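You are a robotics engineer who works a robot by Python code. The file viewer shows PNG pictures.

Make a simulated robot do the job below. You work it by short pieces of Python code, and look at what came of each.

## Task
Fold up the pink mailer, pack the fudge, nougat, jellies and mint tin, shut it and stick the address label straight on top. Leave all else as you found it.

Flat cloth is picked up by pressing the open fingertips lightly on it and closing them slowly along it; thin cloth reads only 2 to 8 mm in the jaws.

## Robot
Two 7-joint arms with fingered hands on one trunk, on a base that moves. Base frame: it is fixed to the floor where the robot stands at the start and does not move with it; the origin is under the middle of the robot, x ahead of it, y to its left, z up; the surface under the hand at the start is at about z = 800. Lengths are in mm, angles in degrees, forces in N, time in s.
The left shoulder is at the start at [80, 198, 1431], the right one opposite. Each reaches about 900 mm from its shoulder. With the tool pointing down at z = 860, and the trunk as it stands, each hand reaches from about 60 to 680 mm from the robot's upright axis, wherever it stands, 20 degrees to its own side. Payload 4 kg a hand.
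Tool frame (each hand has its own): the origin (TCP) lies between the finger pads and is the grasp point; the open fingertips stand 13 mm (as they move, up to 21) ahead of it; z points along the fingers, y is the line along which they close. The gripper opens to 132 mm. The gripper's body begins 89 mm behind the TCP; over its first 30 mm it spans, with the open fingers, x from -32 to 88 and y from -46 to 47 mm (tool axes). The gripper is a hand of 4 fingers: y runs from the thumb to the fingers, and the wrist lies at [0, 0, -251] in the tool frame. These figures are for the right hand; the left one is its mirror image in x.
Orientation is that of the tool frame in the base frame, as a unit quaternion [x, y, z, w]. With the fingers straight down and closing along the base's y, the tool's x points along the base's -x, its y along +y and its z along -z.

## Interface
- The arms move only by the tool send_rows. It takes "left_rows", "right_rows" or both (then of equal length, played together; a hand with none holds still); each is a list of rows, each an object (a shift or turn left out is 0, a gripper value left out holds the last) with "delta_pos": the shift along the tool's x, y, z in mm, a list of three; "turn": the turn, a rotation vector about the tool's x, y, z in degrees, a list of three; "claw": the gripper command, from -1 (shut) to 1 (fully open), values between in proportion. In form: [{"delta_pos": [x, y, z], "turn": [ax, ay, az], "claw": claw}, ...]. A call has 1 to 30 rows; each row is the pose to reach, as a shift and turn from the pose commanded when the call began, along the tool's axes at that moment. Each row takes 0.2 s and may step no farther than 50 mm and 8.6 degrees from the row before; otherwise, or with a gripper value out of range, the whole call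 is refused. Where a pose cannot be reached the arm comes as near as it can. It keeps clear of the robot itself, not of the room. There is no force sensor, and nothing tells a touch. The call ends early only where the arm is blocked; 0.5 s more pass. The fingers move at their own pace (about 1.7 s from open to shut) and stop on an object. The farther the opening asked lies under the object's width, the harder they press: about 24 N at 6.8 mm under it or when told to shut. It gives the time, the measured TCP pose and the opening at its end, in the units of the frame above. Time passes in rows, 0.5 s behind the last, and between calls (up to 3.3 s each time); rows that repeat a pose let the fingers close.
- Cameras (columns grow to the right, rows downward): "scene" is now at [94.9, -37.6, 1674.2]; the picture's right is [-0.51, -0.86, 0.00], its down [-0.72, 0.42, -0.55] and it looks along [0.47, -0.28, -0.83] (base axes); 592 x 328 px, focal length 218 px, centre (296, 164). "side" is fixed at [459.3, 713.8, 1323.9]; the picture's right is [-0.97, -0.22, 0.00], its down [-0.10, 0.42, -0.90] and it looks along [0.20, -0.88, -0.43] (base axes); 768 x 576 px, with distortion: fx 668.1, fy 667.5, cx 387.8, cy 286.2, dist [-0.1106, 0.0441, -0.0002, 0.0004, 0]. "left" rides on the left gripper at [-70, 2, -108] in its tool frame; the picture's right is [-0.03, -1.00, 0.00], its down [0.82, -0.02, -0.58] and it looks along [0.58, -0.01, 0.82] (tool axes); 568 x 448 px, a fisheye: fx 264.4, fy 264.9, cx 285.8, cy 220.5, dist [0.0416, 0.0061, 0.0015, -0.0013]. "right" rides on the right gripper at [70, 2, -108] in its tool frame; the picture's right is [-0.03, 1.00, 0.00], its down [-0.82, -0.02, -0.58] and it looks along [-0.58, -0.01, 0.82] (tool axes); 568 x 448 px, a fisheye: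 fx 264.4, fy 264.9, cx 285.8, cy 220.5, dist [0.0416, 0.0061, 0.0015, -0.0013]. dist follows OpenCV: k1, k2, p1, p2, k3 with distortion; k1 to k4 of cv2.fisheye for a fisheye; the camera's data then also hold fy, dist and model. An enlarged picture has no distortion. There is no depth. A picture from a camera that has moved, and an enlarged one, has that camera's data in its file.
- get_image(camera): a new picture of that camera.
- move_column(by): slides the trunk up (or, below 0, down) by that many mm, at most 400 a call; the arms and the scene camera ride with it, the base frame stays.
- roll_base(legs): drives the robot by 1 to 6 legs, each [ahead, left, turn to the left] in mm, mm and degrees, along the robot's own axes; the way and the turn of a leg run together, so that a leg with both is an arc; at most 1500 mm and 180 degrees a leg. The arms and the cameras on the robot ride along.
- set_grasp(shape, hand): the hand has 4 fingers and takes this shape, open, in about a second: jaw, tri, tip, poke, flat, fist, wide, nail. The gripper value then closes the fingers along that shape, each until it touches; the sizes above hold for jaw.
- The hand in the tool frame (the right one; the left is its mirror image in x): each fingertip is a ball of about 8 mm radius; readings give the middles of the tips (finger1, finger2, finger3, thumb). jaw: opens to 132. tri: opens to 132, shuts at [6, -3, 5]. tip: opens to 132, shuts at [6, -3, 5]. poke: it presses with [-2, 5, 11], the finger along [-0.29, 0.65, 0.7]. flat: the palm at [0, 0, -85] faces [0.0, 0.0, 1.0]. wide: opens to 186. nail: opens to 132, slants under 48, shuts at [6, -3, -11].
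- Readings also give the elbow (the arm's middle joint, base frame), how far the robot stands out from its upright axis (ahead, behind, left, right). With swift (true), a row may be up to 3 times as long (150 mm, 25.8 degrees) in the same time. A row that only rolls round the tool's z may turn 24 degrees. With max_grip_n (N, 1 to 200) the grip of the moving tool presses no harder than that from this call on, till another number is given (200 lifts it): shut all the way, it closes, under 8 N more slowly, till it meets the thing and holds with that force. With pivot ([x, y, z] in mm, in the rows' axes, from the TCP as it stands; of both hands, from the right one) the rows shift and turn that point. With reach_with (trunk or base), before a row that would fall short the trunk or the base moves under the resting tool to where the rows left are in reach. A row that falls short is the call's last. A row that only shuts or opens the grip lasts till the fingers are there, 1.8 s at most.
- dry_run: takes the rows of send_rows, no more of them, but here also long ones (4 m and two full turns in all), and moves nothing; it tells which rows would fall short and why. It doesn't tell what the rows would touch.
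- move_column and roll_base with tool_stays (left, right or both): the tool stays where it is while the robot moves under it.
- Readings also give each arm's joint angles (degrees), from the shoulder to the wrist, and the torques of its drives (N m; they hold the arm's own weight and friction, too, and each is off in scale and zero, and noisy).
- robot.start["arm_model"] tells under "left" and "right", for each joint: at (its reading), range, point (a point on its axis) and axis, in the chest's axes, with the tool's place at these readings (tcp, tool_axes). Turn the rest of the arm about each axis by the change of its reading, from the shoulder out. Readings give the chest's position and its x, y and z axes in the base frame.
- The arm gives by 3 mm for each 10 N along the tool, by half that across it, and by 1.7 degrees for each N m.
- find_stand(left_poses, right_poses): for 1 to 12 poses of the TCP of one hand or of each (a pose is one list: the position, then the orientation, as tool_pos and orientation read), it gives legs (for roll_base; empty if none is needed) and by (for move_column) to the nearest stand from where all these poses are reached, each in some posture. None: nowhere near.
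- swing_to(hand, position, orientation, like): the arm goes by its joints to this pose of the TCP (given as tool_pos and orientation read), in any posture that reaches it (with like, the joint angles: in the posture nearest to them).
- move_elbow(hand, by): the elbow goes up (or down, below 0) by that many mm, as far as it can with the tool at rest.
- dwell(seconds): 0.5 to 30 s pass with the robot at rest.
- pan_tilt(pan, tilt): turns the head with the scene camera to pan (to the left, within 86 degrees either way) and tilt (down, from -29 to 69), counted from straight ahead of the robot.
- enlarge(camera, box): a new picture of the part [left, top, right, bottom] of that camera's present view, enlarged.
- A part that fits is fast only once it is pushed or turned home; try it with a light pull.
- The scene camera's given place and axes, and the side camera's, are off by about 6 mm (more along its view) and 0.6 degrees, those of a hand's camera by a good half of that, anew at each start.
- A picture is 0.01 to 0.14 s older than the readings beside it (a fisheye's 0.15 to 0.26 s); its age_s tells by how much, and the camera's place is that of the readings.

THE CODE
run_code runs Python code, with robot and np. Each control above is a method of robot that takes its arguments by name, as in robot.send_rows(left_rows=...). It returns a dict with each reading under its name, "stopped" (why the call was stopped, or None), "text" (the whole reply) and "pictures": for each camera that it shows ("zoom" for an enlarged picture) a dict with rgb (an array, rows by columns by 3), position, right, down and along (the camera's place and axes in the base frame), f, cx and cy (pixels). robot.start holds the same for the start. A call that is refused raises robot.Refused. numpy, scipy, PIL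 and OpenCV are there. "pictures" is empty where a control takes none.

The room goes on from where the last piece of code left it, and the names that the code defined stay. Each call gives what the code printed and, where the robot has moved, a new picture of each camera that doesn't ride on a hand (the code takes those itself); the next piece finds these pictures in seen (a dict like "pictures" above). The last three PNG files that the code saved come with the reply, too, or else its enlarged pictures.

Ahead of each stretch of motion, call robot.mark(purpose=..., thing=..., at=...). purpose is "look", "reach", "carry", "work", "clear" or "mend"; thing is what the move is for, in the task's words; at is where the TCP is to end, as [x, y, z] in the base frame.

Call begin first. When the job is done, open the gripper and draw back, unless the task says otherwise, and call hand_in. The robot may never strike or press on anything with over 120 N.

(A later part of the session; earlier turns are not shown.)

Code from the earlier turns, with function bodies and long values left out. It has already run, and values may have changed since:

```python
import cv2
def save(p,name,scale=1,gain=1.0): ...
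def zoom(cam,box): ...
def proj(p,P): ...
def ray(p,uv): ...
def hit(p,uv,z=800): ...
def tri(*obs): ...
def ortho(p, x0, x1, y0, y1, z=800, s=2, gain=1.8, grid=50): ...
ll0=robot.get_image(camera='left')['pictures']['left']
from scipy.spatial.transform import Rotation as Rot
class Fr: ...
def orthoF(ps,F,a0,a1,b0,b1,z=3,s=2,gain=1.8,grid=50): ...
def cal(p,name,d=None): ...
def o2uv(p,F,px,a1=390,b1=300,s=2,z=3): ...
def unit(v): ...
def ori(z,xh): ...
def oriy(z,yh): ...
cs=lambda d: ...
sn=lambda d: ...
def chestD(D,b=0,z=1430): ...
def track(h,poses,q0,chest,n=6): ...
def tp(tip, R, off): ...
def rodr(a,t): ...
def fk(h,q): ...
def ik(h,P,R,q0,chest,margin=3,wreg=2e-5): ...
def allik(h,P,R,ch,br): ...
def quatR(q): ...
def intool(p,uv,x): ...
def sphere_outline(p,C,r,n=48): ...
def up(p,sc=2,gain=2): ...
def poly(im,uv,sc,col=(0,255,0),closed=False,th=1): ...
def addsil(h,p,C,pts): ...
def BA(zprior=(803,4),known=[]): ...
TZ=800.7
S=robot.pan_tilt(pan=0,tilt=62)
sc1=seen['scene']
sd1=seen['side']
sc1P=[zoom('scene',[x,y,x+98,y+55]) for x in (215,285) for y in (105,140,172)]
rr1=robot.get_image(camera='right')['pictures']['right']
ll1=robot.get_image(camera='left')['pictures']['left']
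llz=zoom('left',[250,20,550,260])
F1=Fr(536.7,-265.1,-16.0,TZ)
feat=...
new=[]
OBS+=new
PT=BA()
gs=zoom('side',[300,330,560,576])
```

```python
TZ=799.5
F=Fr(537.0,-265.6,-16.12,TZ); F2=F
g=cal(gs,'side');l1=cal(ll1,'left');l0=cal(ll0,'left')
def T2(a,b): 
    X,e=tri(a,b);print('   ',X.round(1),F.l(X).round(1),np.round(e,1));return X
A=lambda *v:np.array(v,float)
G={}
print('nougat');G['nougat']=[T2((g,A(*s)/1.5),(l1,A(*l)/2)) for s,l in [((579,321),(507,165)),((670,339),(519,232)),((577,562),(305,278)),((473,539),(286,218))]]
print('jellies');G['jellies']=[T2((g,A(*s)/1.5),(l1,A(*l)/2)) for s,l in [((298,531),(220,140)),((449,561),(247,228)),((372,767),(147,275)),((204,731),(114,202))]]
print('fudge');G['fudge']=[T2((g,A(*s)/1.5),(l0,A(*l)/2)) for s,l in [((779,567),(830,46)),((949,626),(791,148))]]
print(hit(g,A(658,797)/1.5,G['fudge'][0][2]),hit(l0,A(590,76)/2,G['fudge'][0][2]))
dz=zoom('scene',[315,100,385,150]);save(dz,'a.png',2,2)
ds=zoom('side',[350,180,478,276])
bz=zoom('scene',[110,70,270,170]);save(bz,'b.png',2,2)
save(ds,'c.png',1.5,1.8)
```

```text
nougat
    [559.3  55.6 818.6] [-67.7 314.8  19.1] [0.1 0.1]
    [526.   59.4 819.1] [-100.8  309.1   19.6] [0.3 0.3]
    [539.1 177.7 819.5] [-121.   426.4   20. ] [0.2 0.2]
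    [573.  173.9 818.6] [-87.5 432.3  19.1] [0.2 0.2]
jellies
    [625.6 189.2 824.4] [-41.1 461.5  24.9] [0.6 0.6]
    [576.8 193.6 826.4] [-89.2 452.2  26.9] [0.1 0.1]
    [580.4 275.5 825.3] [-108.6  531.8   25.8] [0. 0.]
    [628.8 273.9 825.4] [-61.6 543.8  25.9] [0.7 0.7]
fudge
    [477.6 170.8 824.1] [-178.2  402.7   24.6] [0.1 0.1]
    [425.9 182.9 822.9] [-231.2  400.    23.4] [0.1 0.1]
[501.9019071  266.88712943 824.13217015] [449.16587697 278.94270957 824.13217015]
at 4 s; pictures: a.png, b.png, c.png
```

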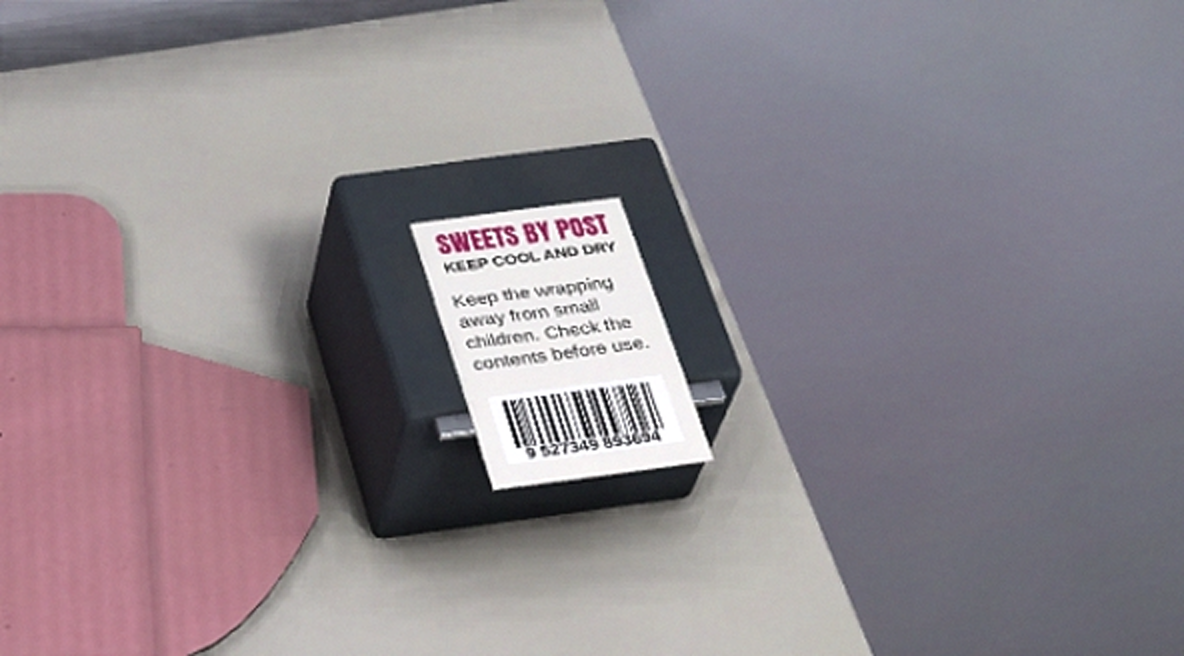

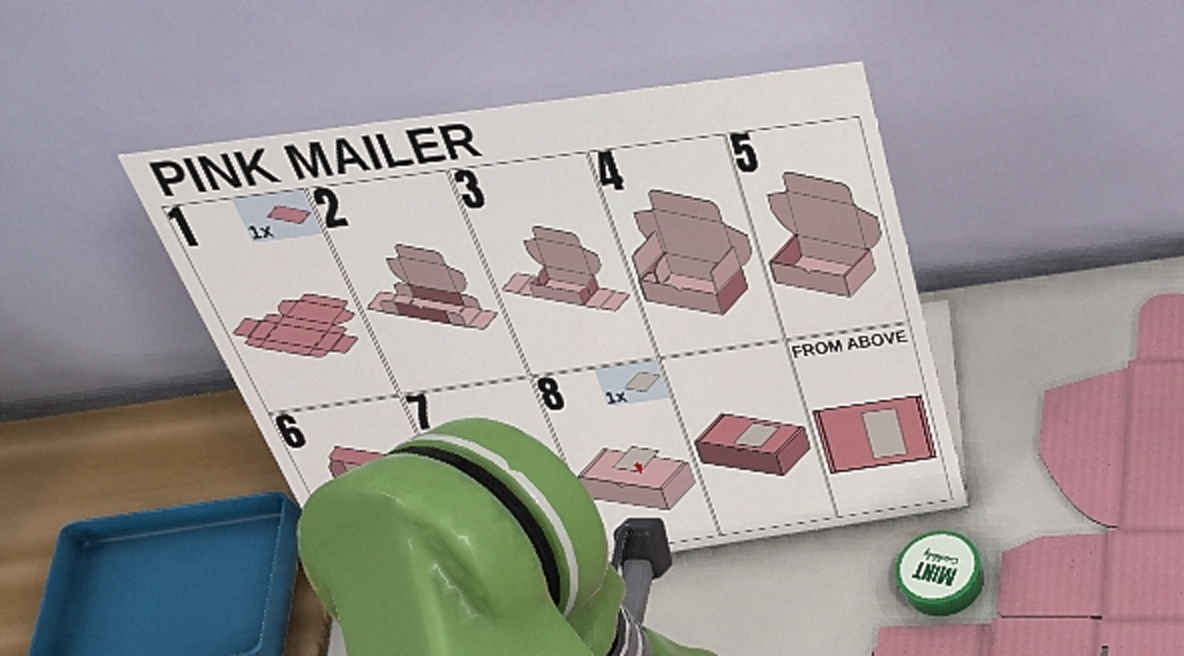

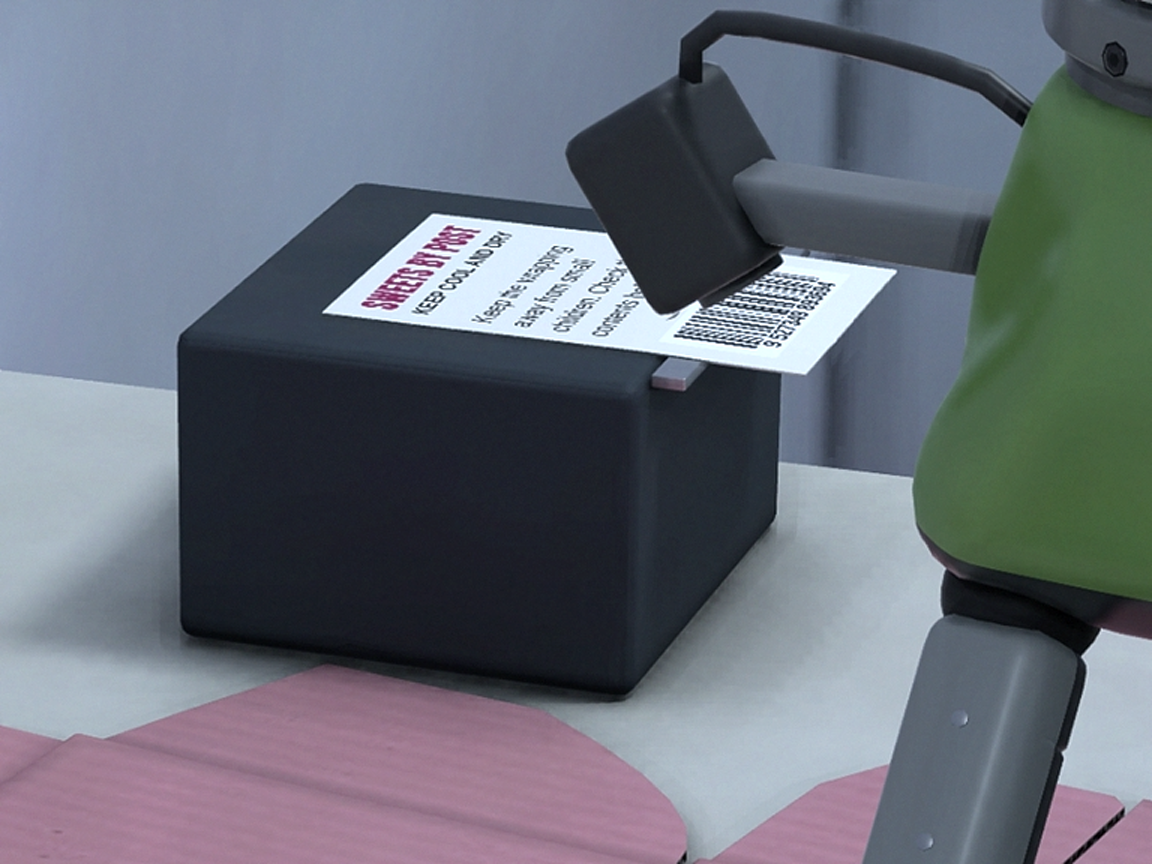

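```python
d1=cal(dz,'scene');d2=cal(ds,'side');b1=cal(bz,'scene');s1=cal(sd1,'side')
print('label');LAB=[T2((d1,A(*a)/2),(d2,A(*b)/1.5)) for a,b in [((411,224),(322,313)),((620,198),(432,214)),((713,460),(897,269)),((492,490),(806,375))]]
print('disp');DI=[T2((d1,A(*a)/2),(d2,A(*b)/1.5)) for a,b in [((334,178),(180,338)),((655,139),(358,184)),((409,420),(643,392)),((376,538),(630,695))]]
print('board');BO=[T2((b1,A(*a)/2),(s1,A(*b))) for a,b in [((862,61),(218,175)),((967,505),(320,350))]]
print('tin');TIN=T2((b1,A(938,567)/2),(g,A(296,81)/1.5))
G['fudge']+= [A(449.2,278.9,824),A(501.9,266.9,824)]

# ---------- motion helpers
def upd(r):
    global S;S=r;return r
def meas(h,r=None):
    r=r or S;return np.array(r[h+'_tool_pos'],float),quatR(r[h+'_orientation'])
CMD={h:list(meas(h))+[1.0] for h in ('left','right')}
def sync(h): CMD[h][0],CMD[h][1]=meas(h)
def chest(r=None):
    r=r or S;M=np.array(r['chest axes']).T;U,_,Vt=np.linalg.svd(M);return np.array(r['chest position'],float),U@Vt
def claw(gap): return float(np.clip(gap/66-1,-1,1))
def interp(start,wps):
    # wps: (P,R,claw,step_mm[,n]) in world; returns dense list of (P,R,claw)
    P0,R0,c0=start;out=[]
    for w in wps:
        P,R,c,step=w[:4];c=c0 if c is None else c
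        ang=np.degrees(Rot.from_matrix(R0.T@R).magnitude())
        n=int(max(1,np.ceil(np.linalg.norm(P-P0)/min(step,48)-1e-6),np.ceil(ang/8.2),w[4] if len(w)>4 else 1))
        rv=Rot.from_matrix(R0.T@R).as_rotvec()
        for t in np.arange(1,n+1)/n: out.append((P0+(P-P0)*t,R0@Rot.from_rotvec(rv*t).as_matrix(),c0+(c-c0)*t))
        P0,R0,c0=P,R,c
    return out
def torows(h,seq,base=None):
    P0,R0=(base or CMD[h])[:2]
    return [dict(delta_pos=[float(v) for v in R0.T@(P-P0)],turn=[float(v) for v in np.degrees(Rot.from_matrix(R0.T@R).as_rotvec())],claw=float(np.clip(c,-1,1))) for P,R,c in seq]
def pad(L,R):
    if L and R:
        n=max(len(L),len(R));L=L+[L[-1]]*(n-len(L));R=R+[R[-1]]*(n-len(R))
    return L,R
def dry(L=None,R=None):
    L,R=pad(L,R);kw={}
    for h,s in (('left',L),('right',R)):
        if s:
            idx=np.unique(np.round(np.linspace(0,len(s)-1,min(30,len(s)))).astype(int));kw[h+'_rows']=torows(h,[s[i] for i in idx])
    r=robot.dry_run(**kw);print(r['text'][:900]);return r
def status(hs=('left','right')):
    for h in hs:
        P,R=meas(h);Pc,Rc,c=CMD[h]
        print(h,'tcp',F.l(P).round(1),'err',(F.R.T@(P-Pc)).round(1),'rot err',np.degrees(F.R.T@Rot.from_matrix(R@Rc.T).as_rotvec()).round(1),'gap',S[h+'_finger_gap'],'q',S[h+'_joint angles'])
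        print('    tips',[F.l(P+R@np.array(t)).round(1).tolist() for t in S[h+'_fingertips']],'\n    tool',S[h+'_fingertips'],'tq',S[h+'_joint torques'])
    print('clock',S['clock'],'chest',S['chest position'])
def play(L=None,R=None,**kw):
    L,R=pad(L,R);n=len(L or R);k=int(np.ceil(n/30));cuts=np.round(np.linspace(0,n,k+1)).astype(int)
    for i,j in zip(cuts[:-1],cuts[1:]):
        a={h+'_rows':torows(h,s[i:j]) for h,s in (('left',L),('right',R)) if s}
        r=upd(robot.send_rows(**a,**kw))
        for h,s in (('left',L),('right',R)):
            if s: CMD[h]=list(s[j-1])
        extra=[l for l in r['text'].split('\n') if not l.startswith(('clock','left_','right_','trunk','robot x','stands','chest','head'))]
        if extra: print('NOTE',extra)
        if r['stopped']:
            print('STOPPED',r['stopped']);return False
    return True
def mark(purpose,thing,P): robot.mark(purpose=purpose,thing=thing,at=[float(round(v,1)) for v in P])
def pic(c): return cal(robot.get_image(camera=c)['pictures'][c],c)
def zm(c,box): return cal(zoom(c,[int(v) for v in box]),c)
# swing plans
ch=chest()
def jpath(h,q1,n=10):
    q0=np.array(S[h+'_joint angles']);cp,cR=chest()
    for t in np.linspace(0,1,n+1):
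        p,R,pts,_=fk(h,q0+(np.array(q1)-q0)*t);print(round(t,1),F.l(cp+cR@p).round(0),(F.R.T@cR@R)[:,2].round(2),'wrist',F.l(cp+cR@pts[5]).round(0))
PL,RL=tp([15,60,150],ori([0.05,-.45,-.9],[1,0,0]),[0,0,5])
qL=allik('left',PL,RL,ch,-1);print(qL);jpath('left',qL[0])
PR,RR=tp([-185,-70,130],ori([cs(25),0,-sn(25)],[0,-1,0]),[0,74,5])
qR=allik('right',PR,RR,ch,-1);print(qR);jpath('right',qR[0])
```

```text
label
    [ 755.8 -535.1  874.8] [ 285.  -198.2   75.3] [0. 0.]
    [ 746.4 -610.8  874.5] [ 297.1 -273.5   75. ] [0.2 0.2]
    [ 632.9 -595.7  874.5] [ 183.8 -290.5   75. ] [0.1 0.1]
    [ 642.3 -519.7  874.4] [ 171.8 -214.9   74.9] [0. 0.]
disp
    [ 784.6 -517.4  872.6] [ 307.7 -173.2   73.1] [0.1 0.1]
    [ 769.9 -635.1  872.4] [ 326.3 -290.3   72.9] [0.4 0.4]
    [ 676.5 -503.7  873.8] [ 200.1 -190.    74.3] [0.7 0.7]
    [ 677.8 -504.3  801.1] [ 201.5 -190.2    1.6] [0.4 0.4]
board
    [ 904.9 -121.3 1064.6] [313.4 240.8 265.1] [1. 1.]
    [ 757.9 -105.6  804.3] [167.8 215.    4.8] [0.1 0.1]
tin
    [703.7 -78.9 820.5] [108.3 225.7  21. ] [0.3 0.3]
(array([  -2.91732047,  -17.08798752,   59.28967604,   56.73125446,
         64.47282122, -114.91948225,  -45.14296131]), np.float64(0.0012528903492788144), np.float64(0.0002761360387018437))
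0.0 [-118.  284.  172.] [-0. -0. -1.] wrist [-117.  284.  424.]
0.1 [-75. 384. 192.] [ 0.11  0.43 -0.9 ] wrist [-103.  277.  418.]
0.2 [-14. 449. 254.] [ 0.3   0.72 -0.63] wrist [-90. 269. 412.]
0.3 [ 59. 459. 335.] [ 0.54  0.79 -0.28] wrist [-77. 260. 406.]
0.4 [129. 412. 409.] [0.77 0.64 0.03] wrist [-64. 250. 402.]
0.5 [181. 318. 450.] [0.93 0.31 0.21] wrist [-52. 240. 397.]
0.6 [205. 202. 445.] [ 0.97 -0.1   0.21] wrist [-40. 228. 393.]
0.7 [193.  97. 393.] [ 0.88 -0.47  0.02] wrist [-28. 216. 389.]
0.8 [149.  30. 311.] [ 0.66 -0.69 -0.3 ] wrist [-17. 203. 385.]
0.9 [ 84.  18. 222.] [ 0.36 -0.68 -0.64] wrist [ -7. 189. 382.]
1.0 [ 15.  62. 154.] [ 0.05 -0.45 -0.89] wrist [  2. 174. 379.]
(array([ -85.90790818,  -45.84814282,   15.22777793,  119.36126504,
        -32.70861964, -103.3479365 ,  -58.35584225]), np.float64(0.002722024515149331), np.float64(0.00010172218797018823))
0.0 [-149. -322.  218.] [-0.  0. -1.] wrist [-149. -323.  470.]
0.1 [-158. -410.  240.] [-0.08 -0.56 -0.83] wrist [-138. -270.  447.]
0.2 [-114. -448.  329.] [ 0.11 -0.92 -0.39] wrist [-141. -217.  426.]
0.3 [ -41. -391.  437.] [ 0.45 -0.88  0.12] wrist [-154. -169.  406.]
0.4 [  12. -243.  504.] [ 0.76 -0.46  0.46] wrist [-178. -127.  387.]
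0.5 [  7. -57. 494.] [0.86 0.14 0.49] wrist [-209.  -93.  370.]
0.6 [-56.  89. 406.] [0.75 0.63 0.21] wrist [-245.  -69.  354.]
0.7 [-137.  141.  281.] [ 0.58  0.78 -0.23] wrist [-283.  -55.  340.]
0.8 [-187.   99.  177.] [ 0.54  0.6  -0.6 ] wrist [-321.  -51.  327.]
0.9 [-185.   10.  144.] [ 0.68  0.27 -0.68] wrist [-356.  -57.  315.]
1.0 [-158.  -70.  199.] [ 0.91  0.   -0.42] wrist [-386.  -70.  305.]
at 4 s; pictures: none, as the robot has not moved
```

```python
def swing(h,P,R,q):
    try:
        r=upd(robot.swing_to(hand=h,position=[float(v) for v in P],orientation=[float(v) for v in Rot.from_matrix(R).as_quat()],like=[float(v) for v in q]))
        CMD[h][0],CMD[h][1]=P,R
        print('stopped',r['stopped']);status((h,));return True
    except robot.Refused as e:
        print('refused',e);return False
PR,RR=tp([-170,-75,140],ori([cs(38),0,-sn(38)],[0,-1,0]),[0,74,5])
qR=allik('right',PR,RR,chest(),-1);print(qR)
mark('reach','pink mailer front wall',PR)
ok=swing('right',PR,RR,qR[0])
```

```text
(array([-61.0015215 , -47.19809427,  20.94969007, 124.62596814,
       -20.62389916, -86.90805756, -90.14744119]), np.float64(0.0010674922751265565), np.float64(6.178018051092326e-05))
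stopped None
right tcp [-128.7  -74.3  200.8] err [-0.4  0.7 -0.6] rot err [0.2 0.1 0.2] gap 132.1 q [-60.6, -67.7, 52.3, 105.9, -25.2, -79.5, -87.1]
    tips [[-170.9, -92.1, 138.6], [-170.0, -56.4, 139.3], [-79.3, -56.5, 256.0], [-79.0, -92.7, 255.4]] 
    tool [[17.9, 74.9, 5.1], [-17.8, 73.9, 5.6], [-17.8, -73.9, 4.9], [18.4, -73.7, 5.3]] tq [0.01, -2.26, 5.13, 4.54, -0.85, -0.11, 0.07]
clock 10.5 chest [81.4, -133.7, 1423.5]
at 11 s; pictures: scene, side
```

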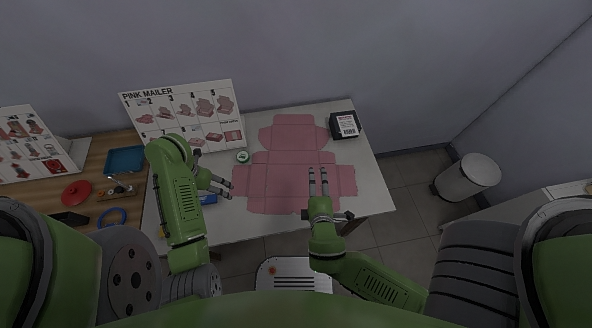

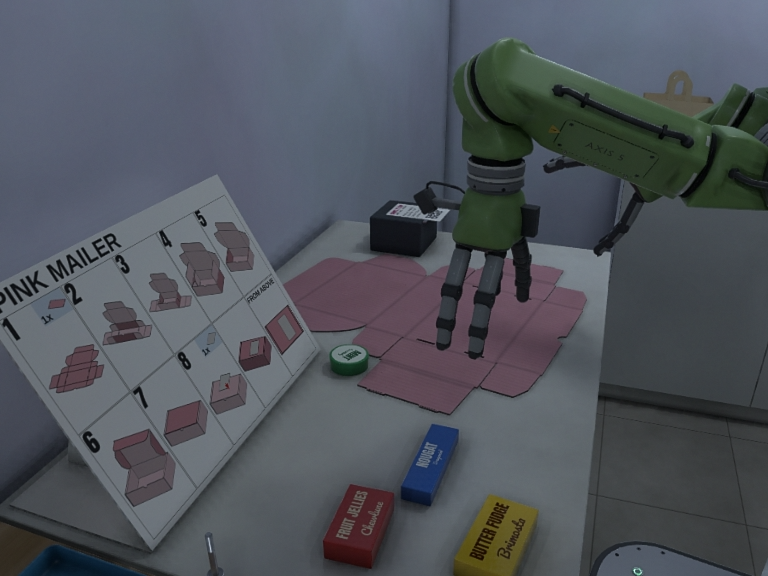

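```python
PL,RL=tp([15,75,140],ori([0.08,-.45,-.9],[1,0,0]),[0,0,5])
qL=allik('left',PL,RL,chest(),-1);print(qL)
mark('reach','pink mailer base',PL)
ok=swing('left',PL,RL,qL[0])
save(zm('side',[480,140,680,290]),'a.png',1.5,2.2)
```

```text
(array([  -1.021355  ,  -17.66104598,   56.54803491,   60.15964049,
         63.91721691, -113.84045198,  -47.34849052]), np.float64(0.0037640538095419828), np.float64(0.0007242821247900117))
stopped None
left tcp [ 14.2  76.  142.9] err [-0.4 -1.2 -1.6] rot err [ 0.2 -0.1 -0. ] gap 131.8 q [-1.0, -19.2, 59.4, 58.3, 63.3, -112.9, -48.2]
    tips [[-3.6, 6.9, 170.3], [32.7, 9.1, 172.6], [32.7, 141.2, 106.8], [-1.9, 139.6, 103.6]] 
    tool [[-18.2, 74.1, 4.7], [18.3, 73.1, 4.6], [18.0, -74.4, 4.9], [-16.8, -74.4, 5.7]] tq [-0.49, 7.99, 16.56, 5.74, 0.44, 0.27, 0.03]
clock 16.7 chest [82.6, -135.4, 1423.0]
at 17 s; pictures: scene, side, a.png
```

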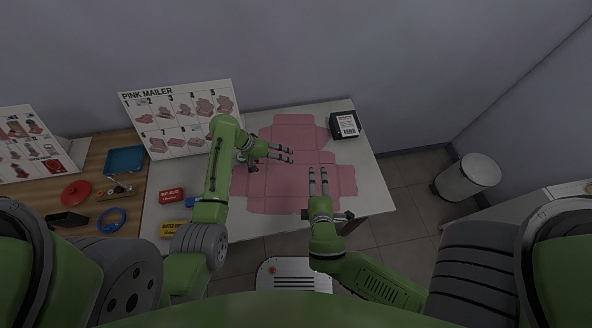

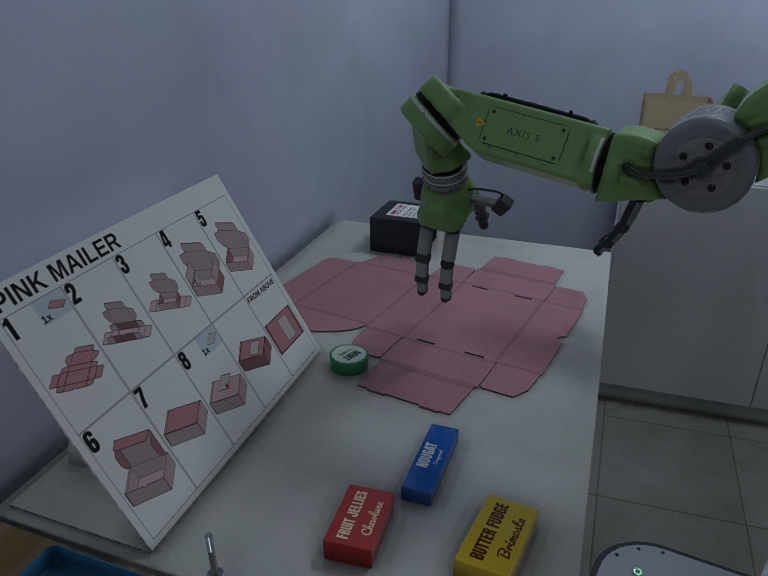

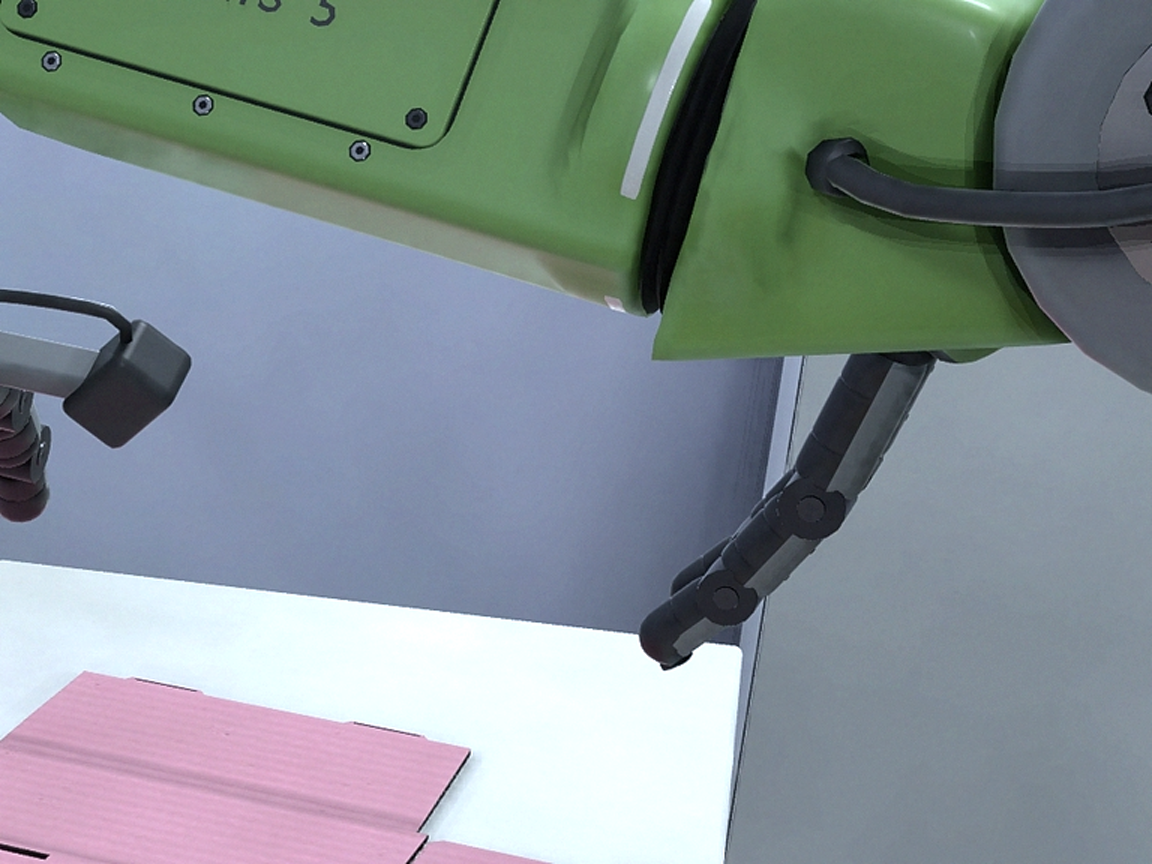

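```python
def orthoP(p,O,ex,ey,x0,x1,y0,y1,s,gain=2.5,grid=10):
    xs=x0+(np.arange(int((x1-x0)*s))+.5)/s; ys=y1-(np.arange(int((y1-y0)*s))+.5)/s
    X,Y=np.meshgrid(xs,ys);P=O+X[...,None]*ex+Y[...,None]*ey
    uv=proj(p,P).astype(np.float32)
    im=cv2.remap(p['rgb'],uv[...,0]-.5,uv[...,1]-.5,cv2.INTER_CUBIC)
    im=np.clip(im*float(gain),0,255).astype(np.uint8).copy()
    for x in range(int(np.ceil(x0/grid))*grid,int(x1)+1,grid):
        c=int((x-x0)*s);cv2.putText(im,str(x),(c-10,12),0,.4,(255,255,0),1)
        for y in range(int(np.ceil(y0/grid))*grid,int(y1)+1,grid):
            r=int((y1-y)*s);cv2.drawMarker(im,(c,r),(0,255,255),cv2.MARKER_CROSS,5,1)
    for y in range(int(np.ceil(y0/grid))*grid,int(y1)+1,grid): cv2.putText(im,str(y),(2,int((y1-y)*s)+4),0,.4,(255,255,0),1)
    return im
P,R=meas('right')
z=zm('side',[560,180,688,276])
save(orthoP(z,P+R@A(-18,0,0),-R[:,2],-R[:,1],-25,85,-95,-25,10,gain=3),'a.png')
save(orthoP(z,P+R@A(-28,0,0),-R[:,2],-R[:,1],-25,85,-95,-25,10,gain=3),'b.png')
print('view dir in tool',R.T@unit(P-z['position']))
```

```text
view dir in tool [0.93276151 0.11090503 0.34301026]
at 17 s; pictures: a.png, b.png
```

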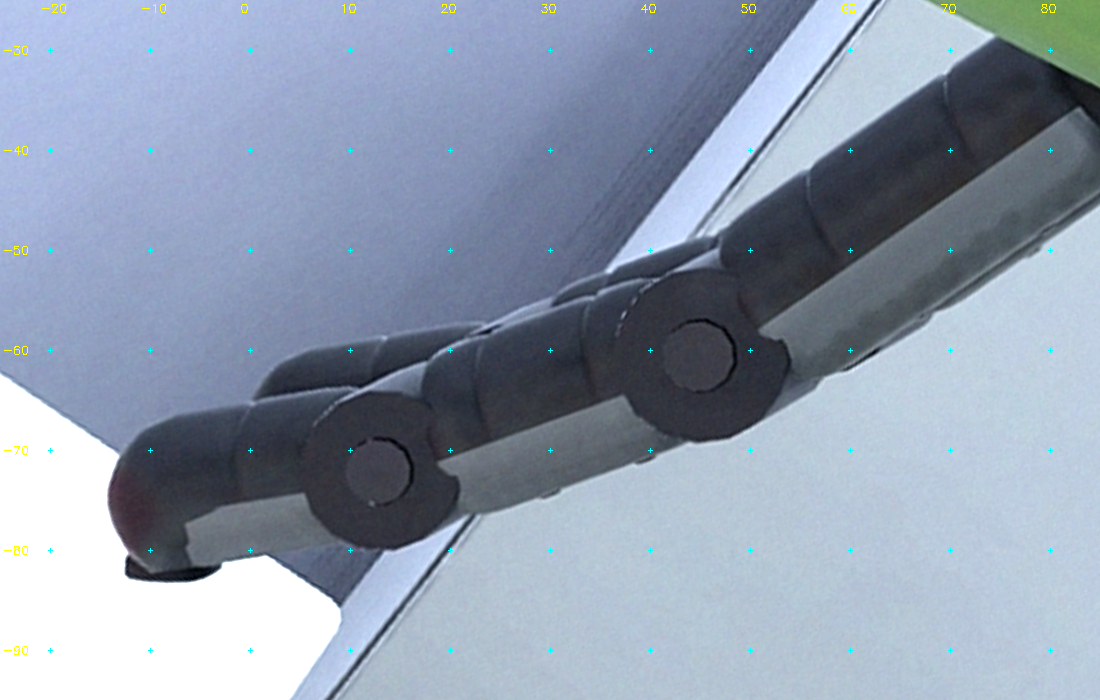

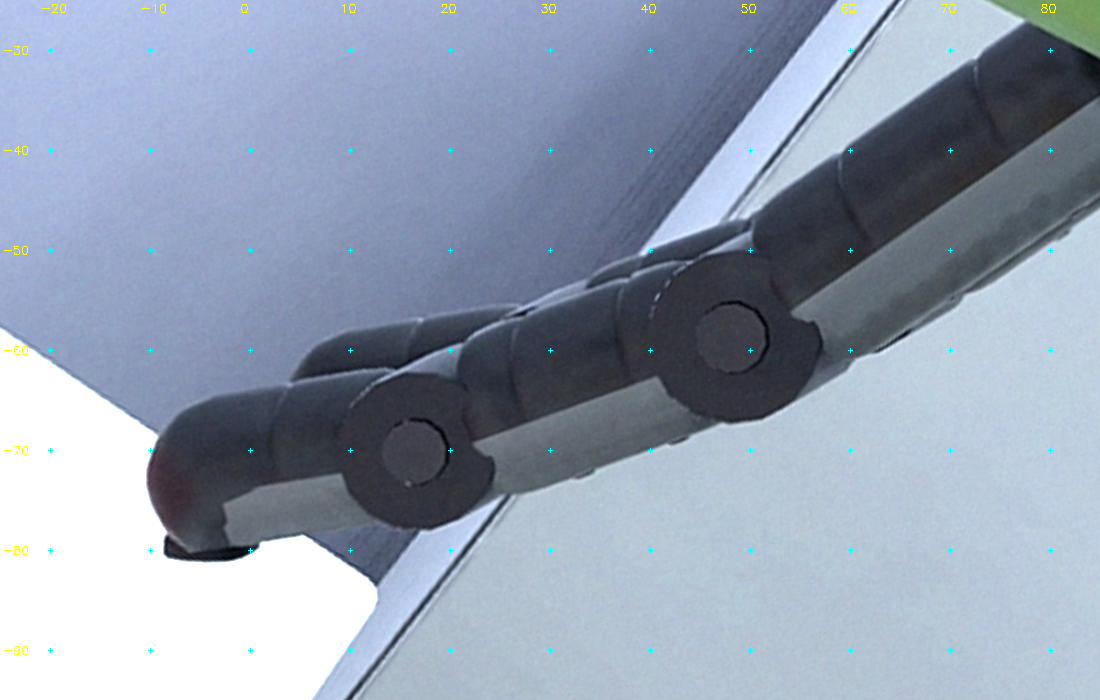

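```python
RL=ori([0,-sn(10),-cs(10)],[1,0,0]); RR=ori([cs(65),0,-sn(65)],[0,-1,0])
PLh,RLh=tp([3,46,3+8+12],RL,[0,-8,5])
PRp,RRp=tp([-165,-80,45],RR,[6,25,-3])
mark('reach','pink mailer front wall',PRp)
upd(robot.set_grasp(shape='nail',hand='right'));print(S['right_fingertips'],S['right_finger_gap'])
L=interp(CMD['left'],[(PLh,RLh,-1,16)]);R_=interp(CMD['right'],[(PRp,RRp,claw(40),20,len(L))])
dry(L,R_)
play(L,R_);status()
z=zm('side',[500,270,628,366]);save(z,'a.png',1.5,2.2)
save(pic('right'),'b.png',2,1.8)
```

```text
[[17.9, 74.9, 5.1], [-17.8, 73.9, 5.6], [-17.8, -73.9, 4.9], [18.4, -73.7, 5.3]] 132.1
every row is in reach
left fingertips at the last pose, as now bent (base frame): [[513.0, -295.0, 837.0], [548.0, -305.0, 837.0], [588.0, -165.0, 811.0], [553.0, -155.0, 811.0]]
right fingertips at the last pose, as now bent (base frame): [[314.0, -297.0, 816.0], [324.0, -262.0, 816.0], [452.0, -299.0, 879.0], [442.0, -334.0, 879.0]]
NOTE ["left joints allow a turn about the tool's z of: [130.0, -220.0]", "right joints allow a turn about the tool's z of: [280.0, -60.0]"]
left tcp [ 3.2 38.  29.6] err [ 0.2 -1.   0.3] rot err [ 0.1  0.3 -0.3] gap 34.9 q [-16.0, -6.0, 43.9, 46.4, 39.8, -98.3, -45.1]
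    tips [[-15.7, 15.9, 27.9], [21.5, 15.9, 27.1], [20.6, 57.2, 20.2], [-15.0, 68.8, 18.5]] 
    tool [[-18.8, 21.5, 5.6], [18.4, 21.2, 6.1], [17.4, -20.6, 5.9], [-18.3, -32.2, 5.8]] tq [-0.02, 9.52, 16.11, 5.59, 0.26, 0.03, -0.02]
right tcp [-140.4  -74.1   53.4] err [ 0.6 -0.1  0.6] rot err [ 0.   0.  -0.1] gap 46.3 q [-40.2, -54.3, 52.7, 84.9, 3.9, -76.4, -113.5]
    tips [[-169.6, -92.4, 52.3], [-170.0, -55.7, 51.6], [-120.8, -56.2, 76.0], [-115.7, -92.0, 72.2]] 
    tool [[18.3, 26.9, -11.3], [-18.3, 27.6, -10.9], [-18.0, -27.3, -12.2], [17.8, -30.4, -6.6]] tq [0.22, -0.43, 6.32, 4.82, -0.25, 0.04, -0.01]
clock 19.8 chest [81.5, -133.9, 1419.5]
at 21 s; pictures: scene, side, a.png, b.png
```

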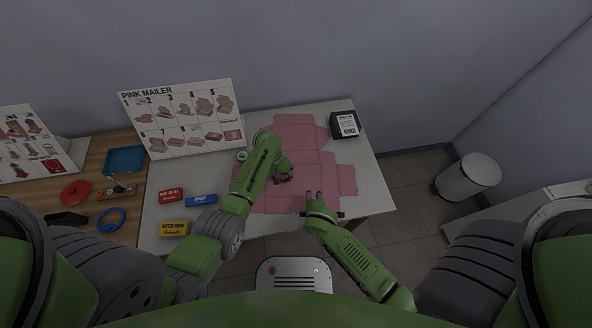

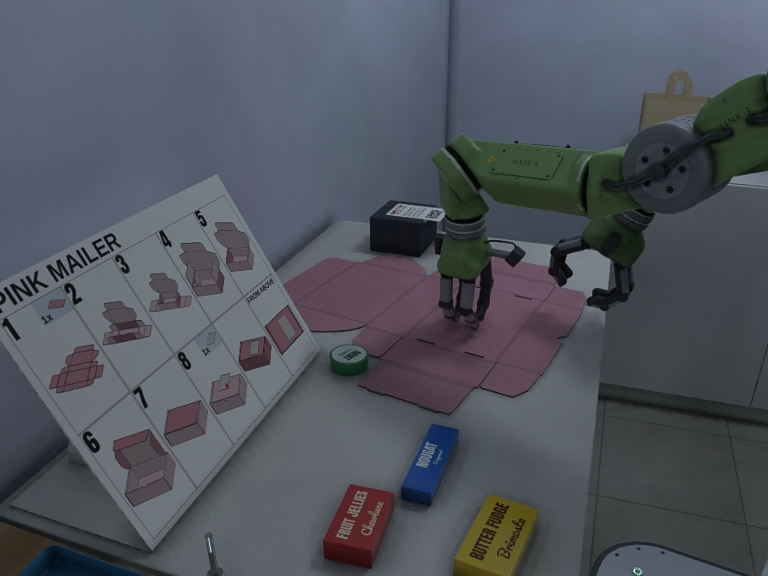

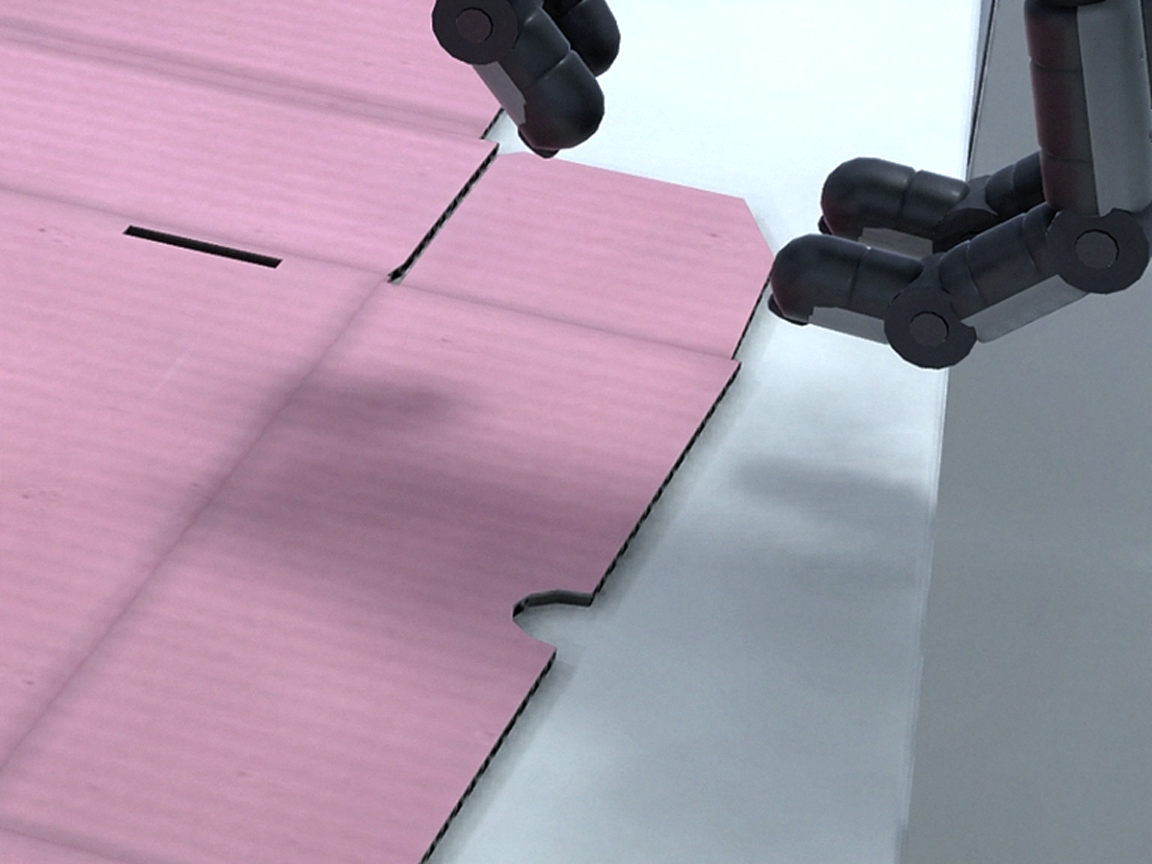

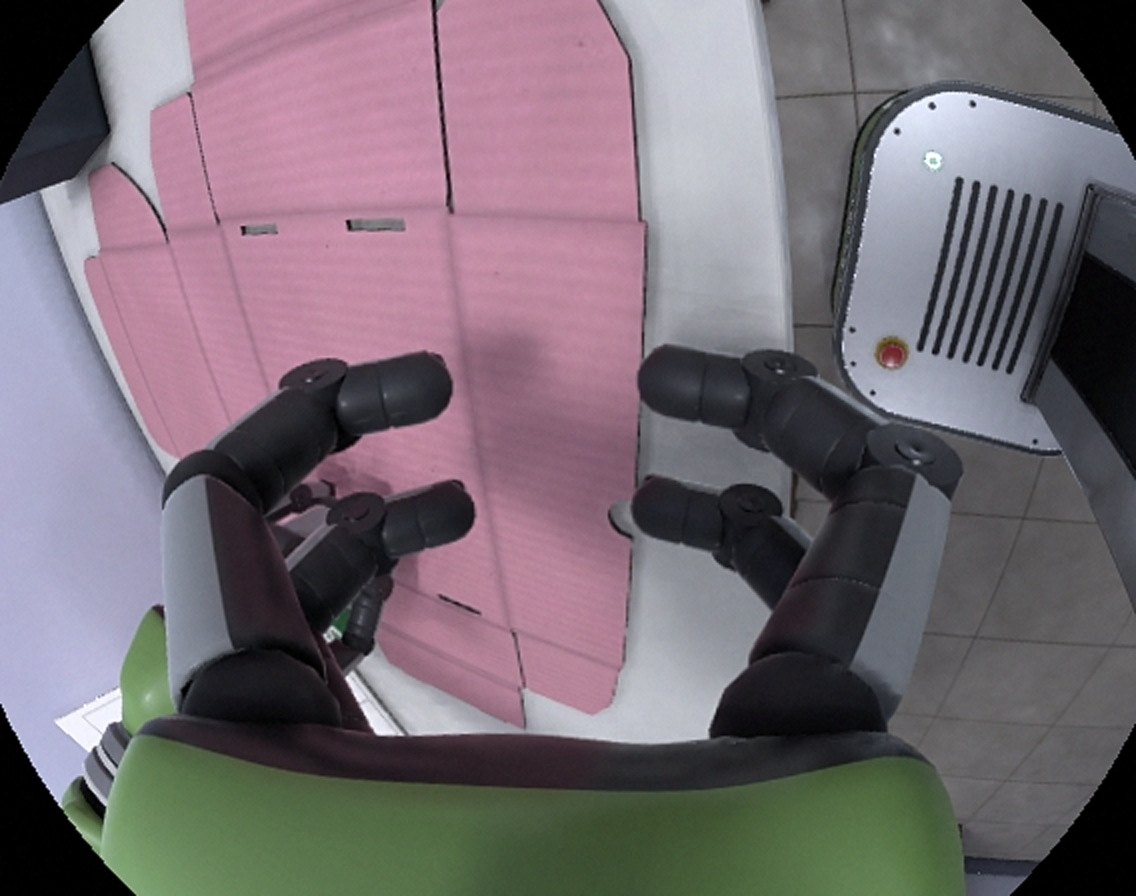

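```python
r=robot.get_image(camera='side');print(r['text'][:1500]);print(r.keys())
P,R=meas('right')
z=zm('side',[530,225,658,321])
save(orthoP(z,P+R@A(-18,0,0),R[:,1],-R[:,2],-10,90,-15,65,11,gain=3),'a.png')
save(orthoP(z,P+R@A(-28,0,0),R[:,1],-R[:,2],-90,90,-15,95,6,gain=3),'b.png')
save(zm('side',[400,230,528,340]),'c.png',1.5,2.2)
```

```text
taken
dict_keys(['stopped', 'text', 'taken', 'pictures'])
at 21 s; pictures: a.png, b.png, c.png
```

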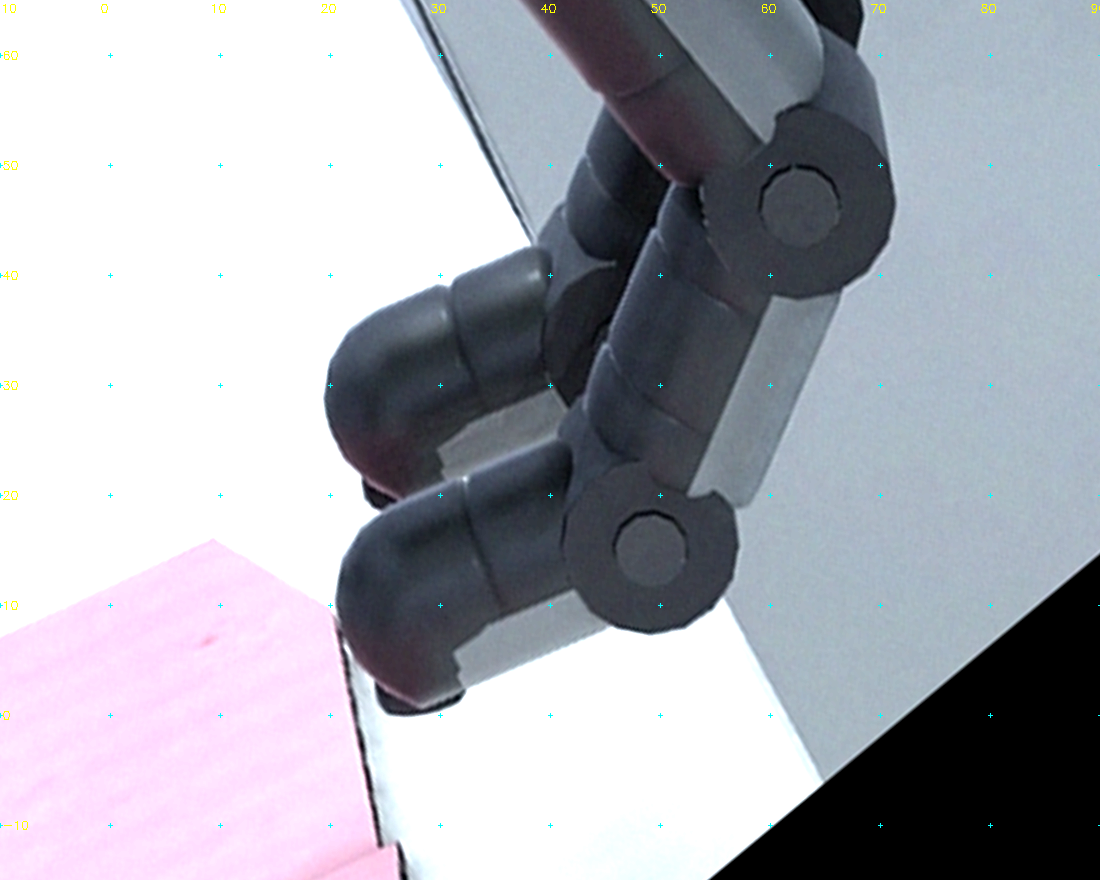

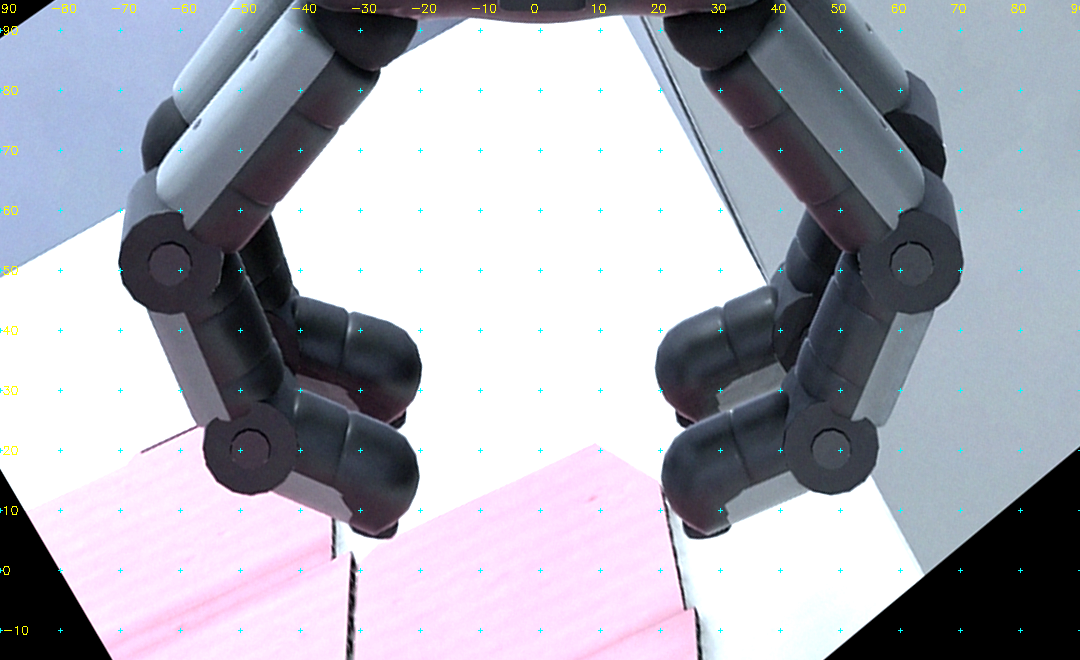

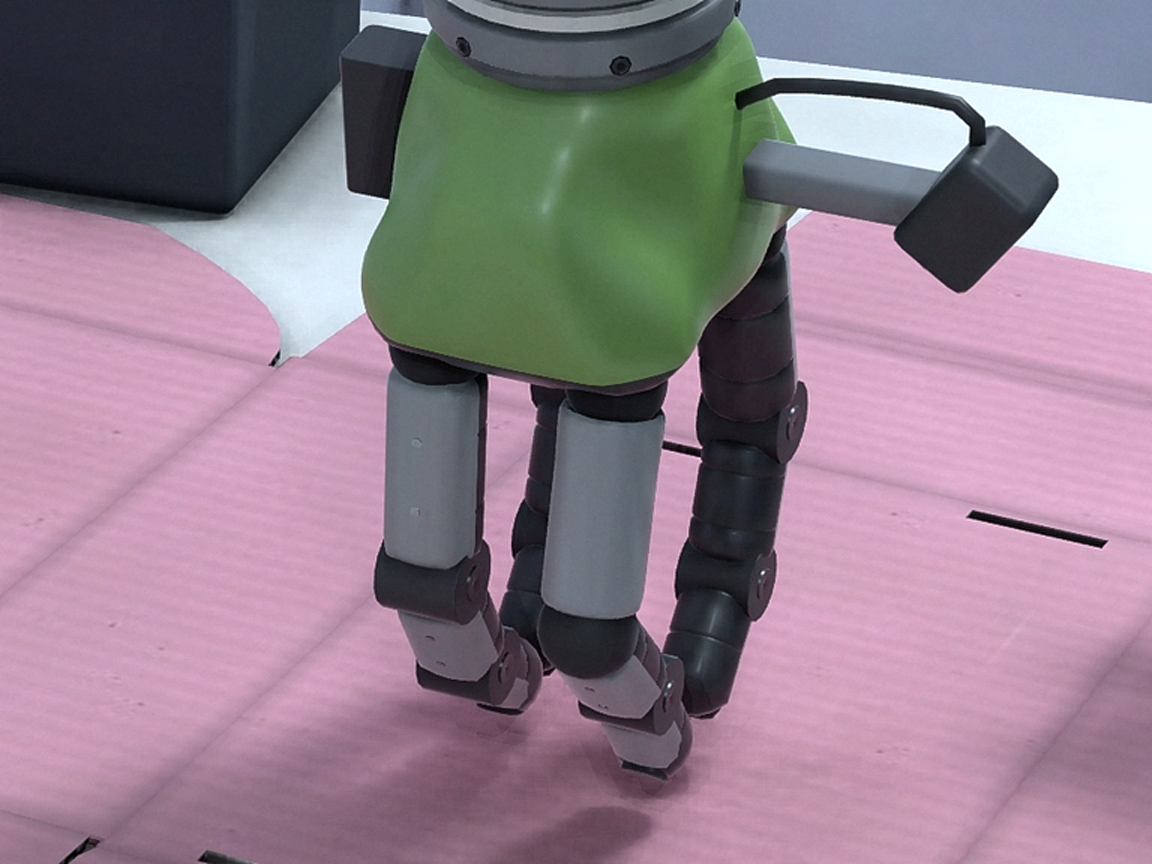

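```python
P,R=meas('left')
pl=pic('left');save(pl,'a.png',2,2)
save(orthoP(pl,P+R@A(-28,0,0),R[:,1],-R[:,2],-70,70,-25,95,7,gain=3),'b.png')
```

```text
at 21 s; pictures: a.png, b.png
```

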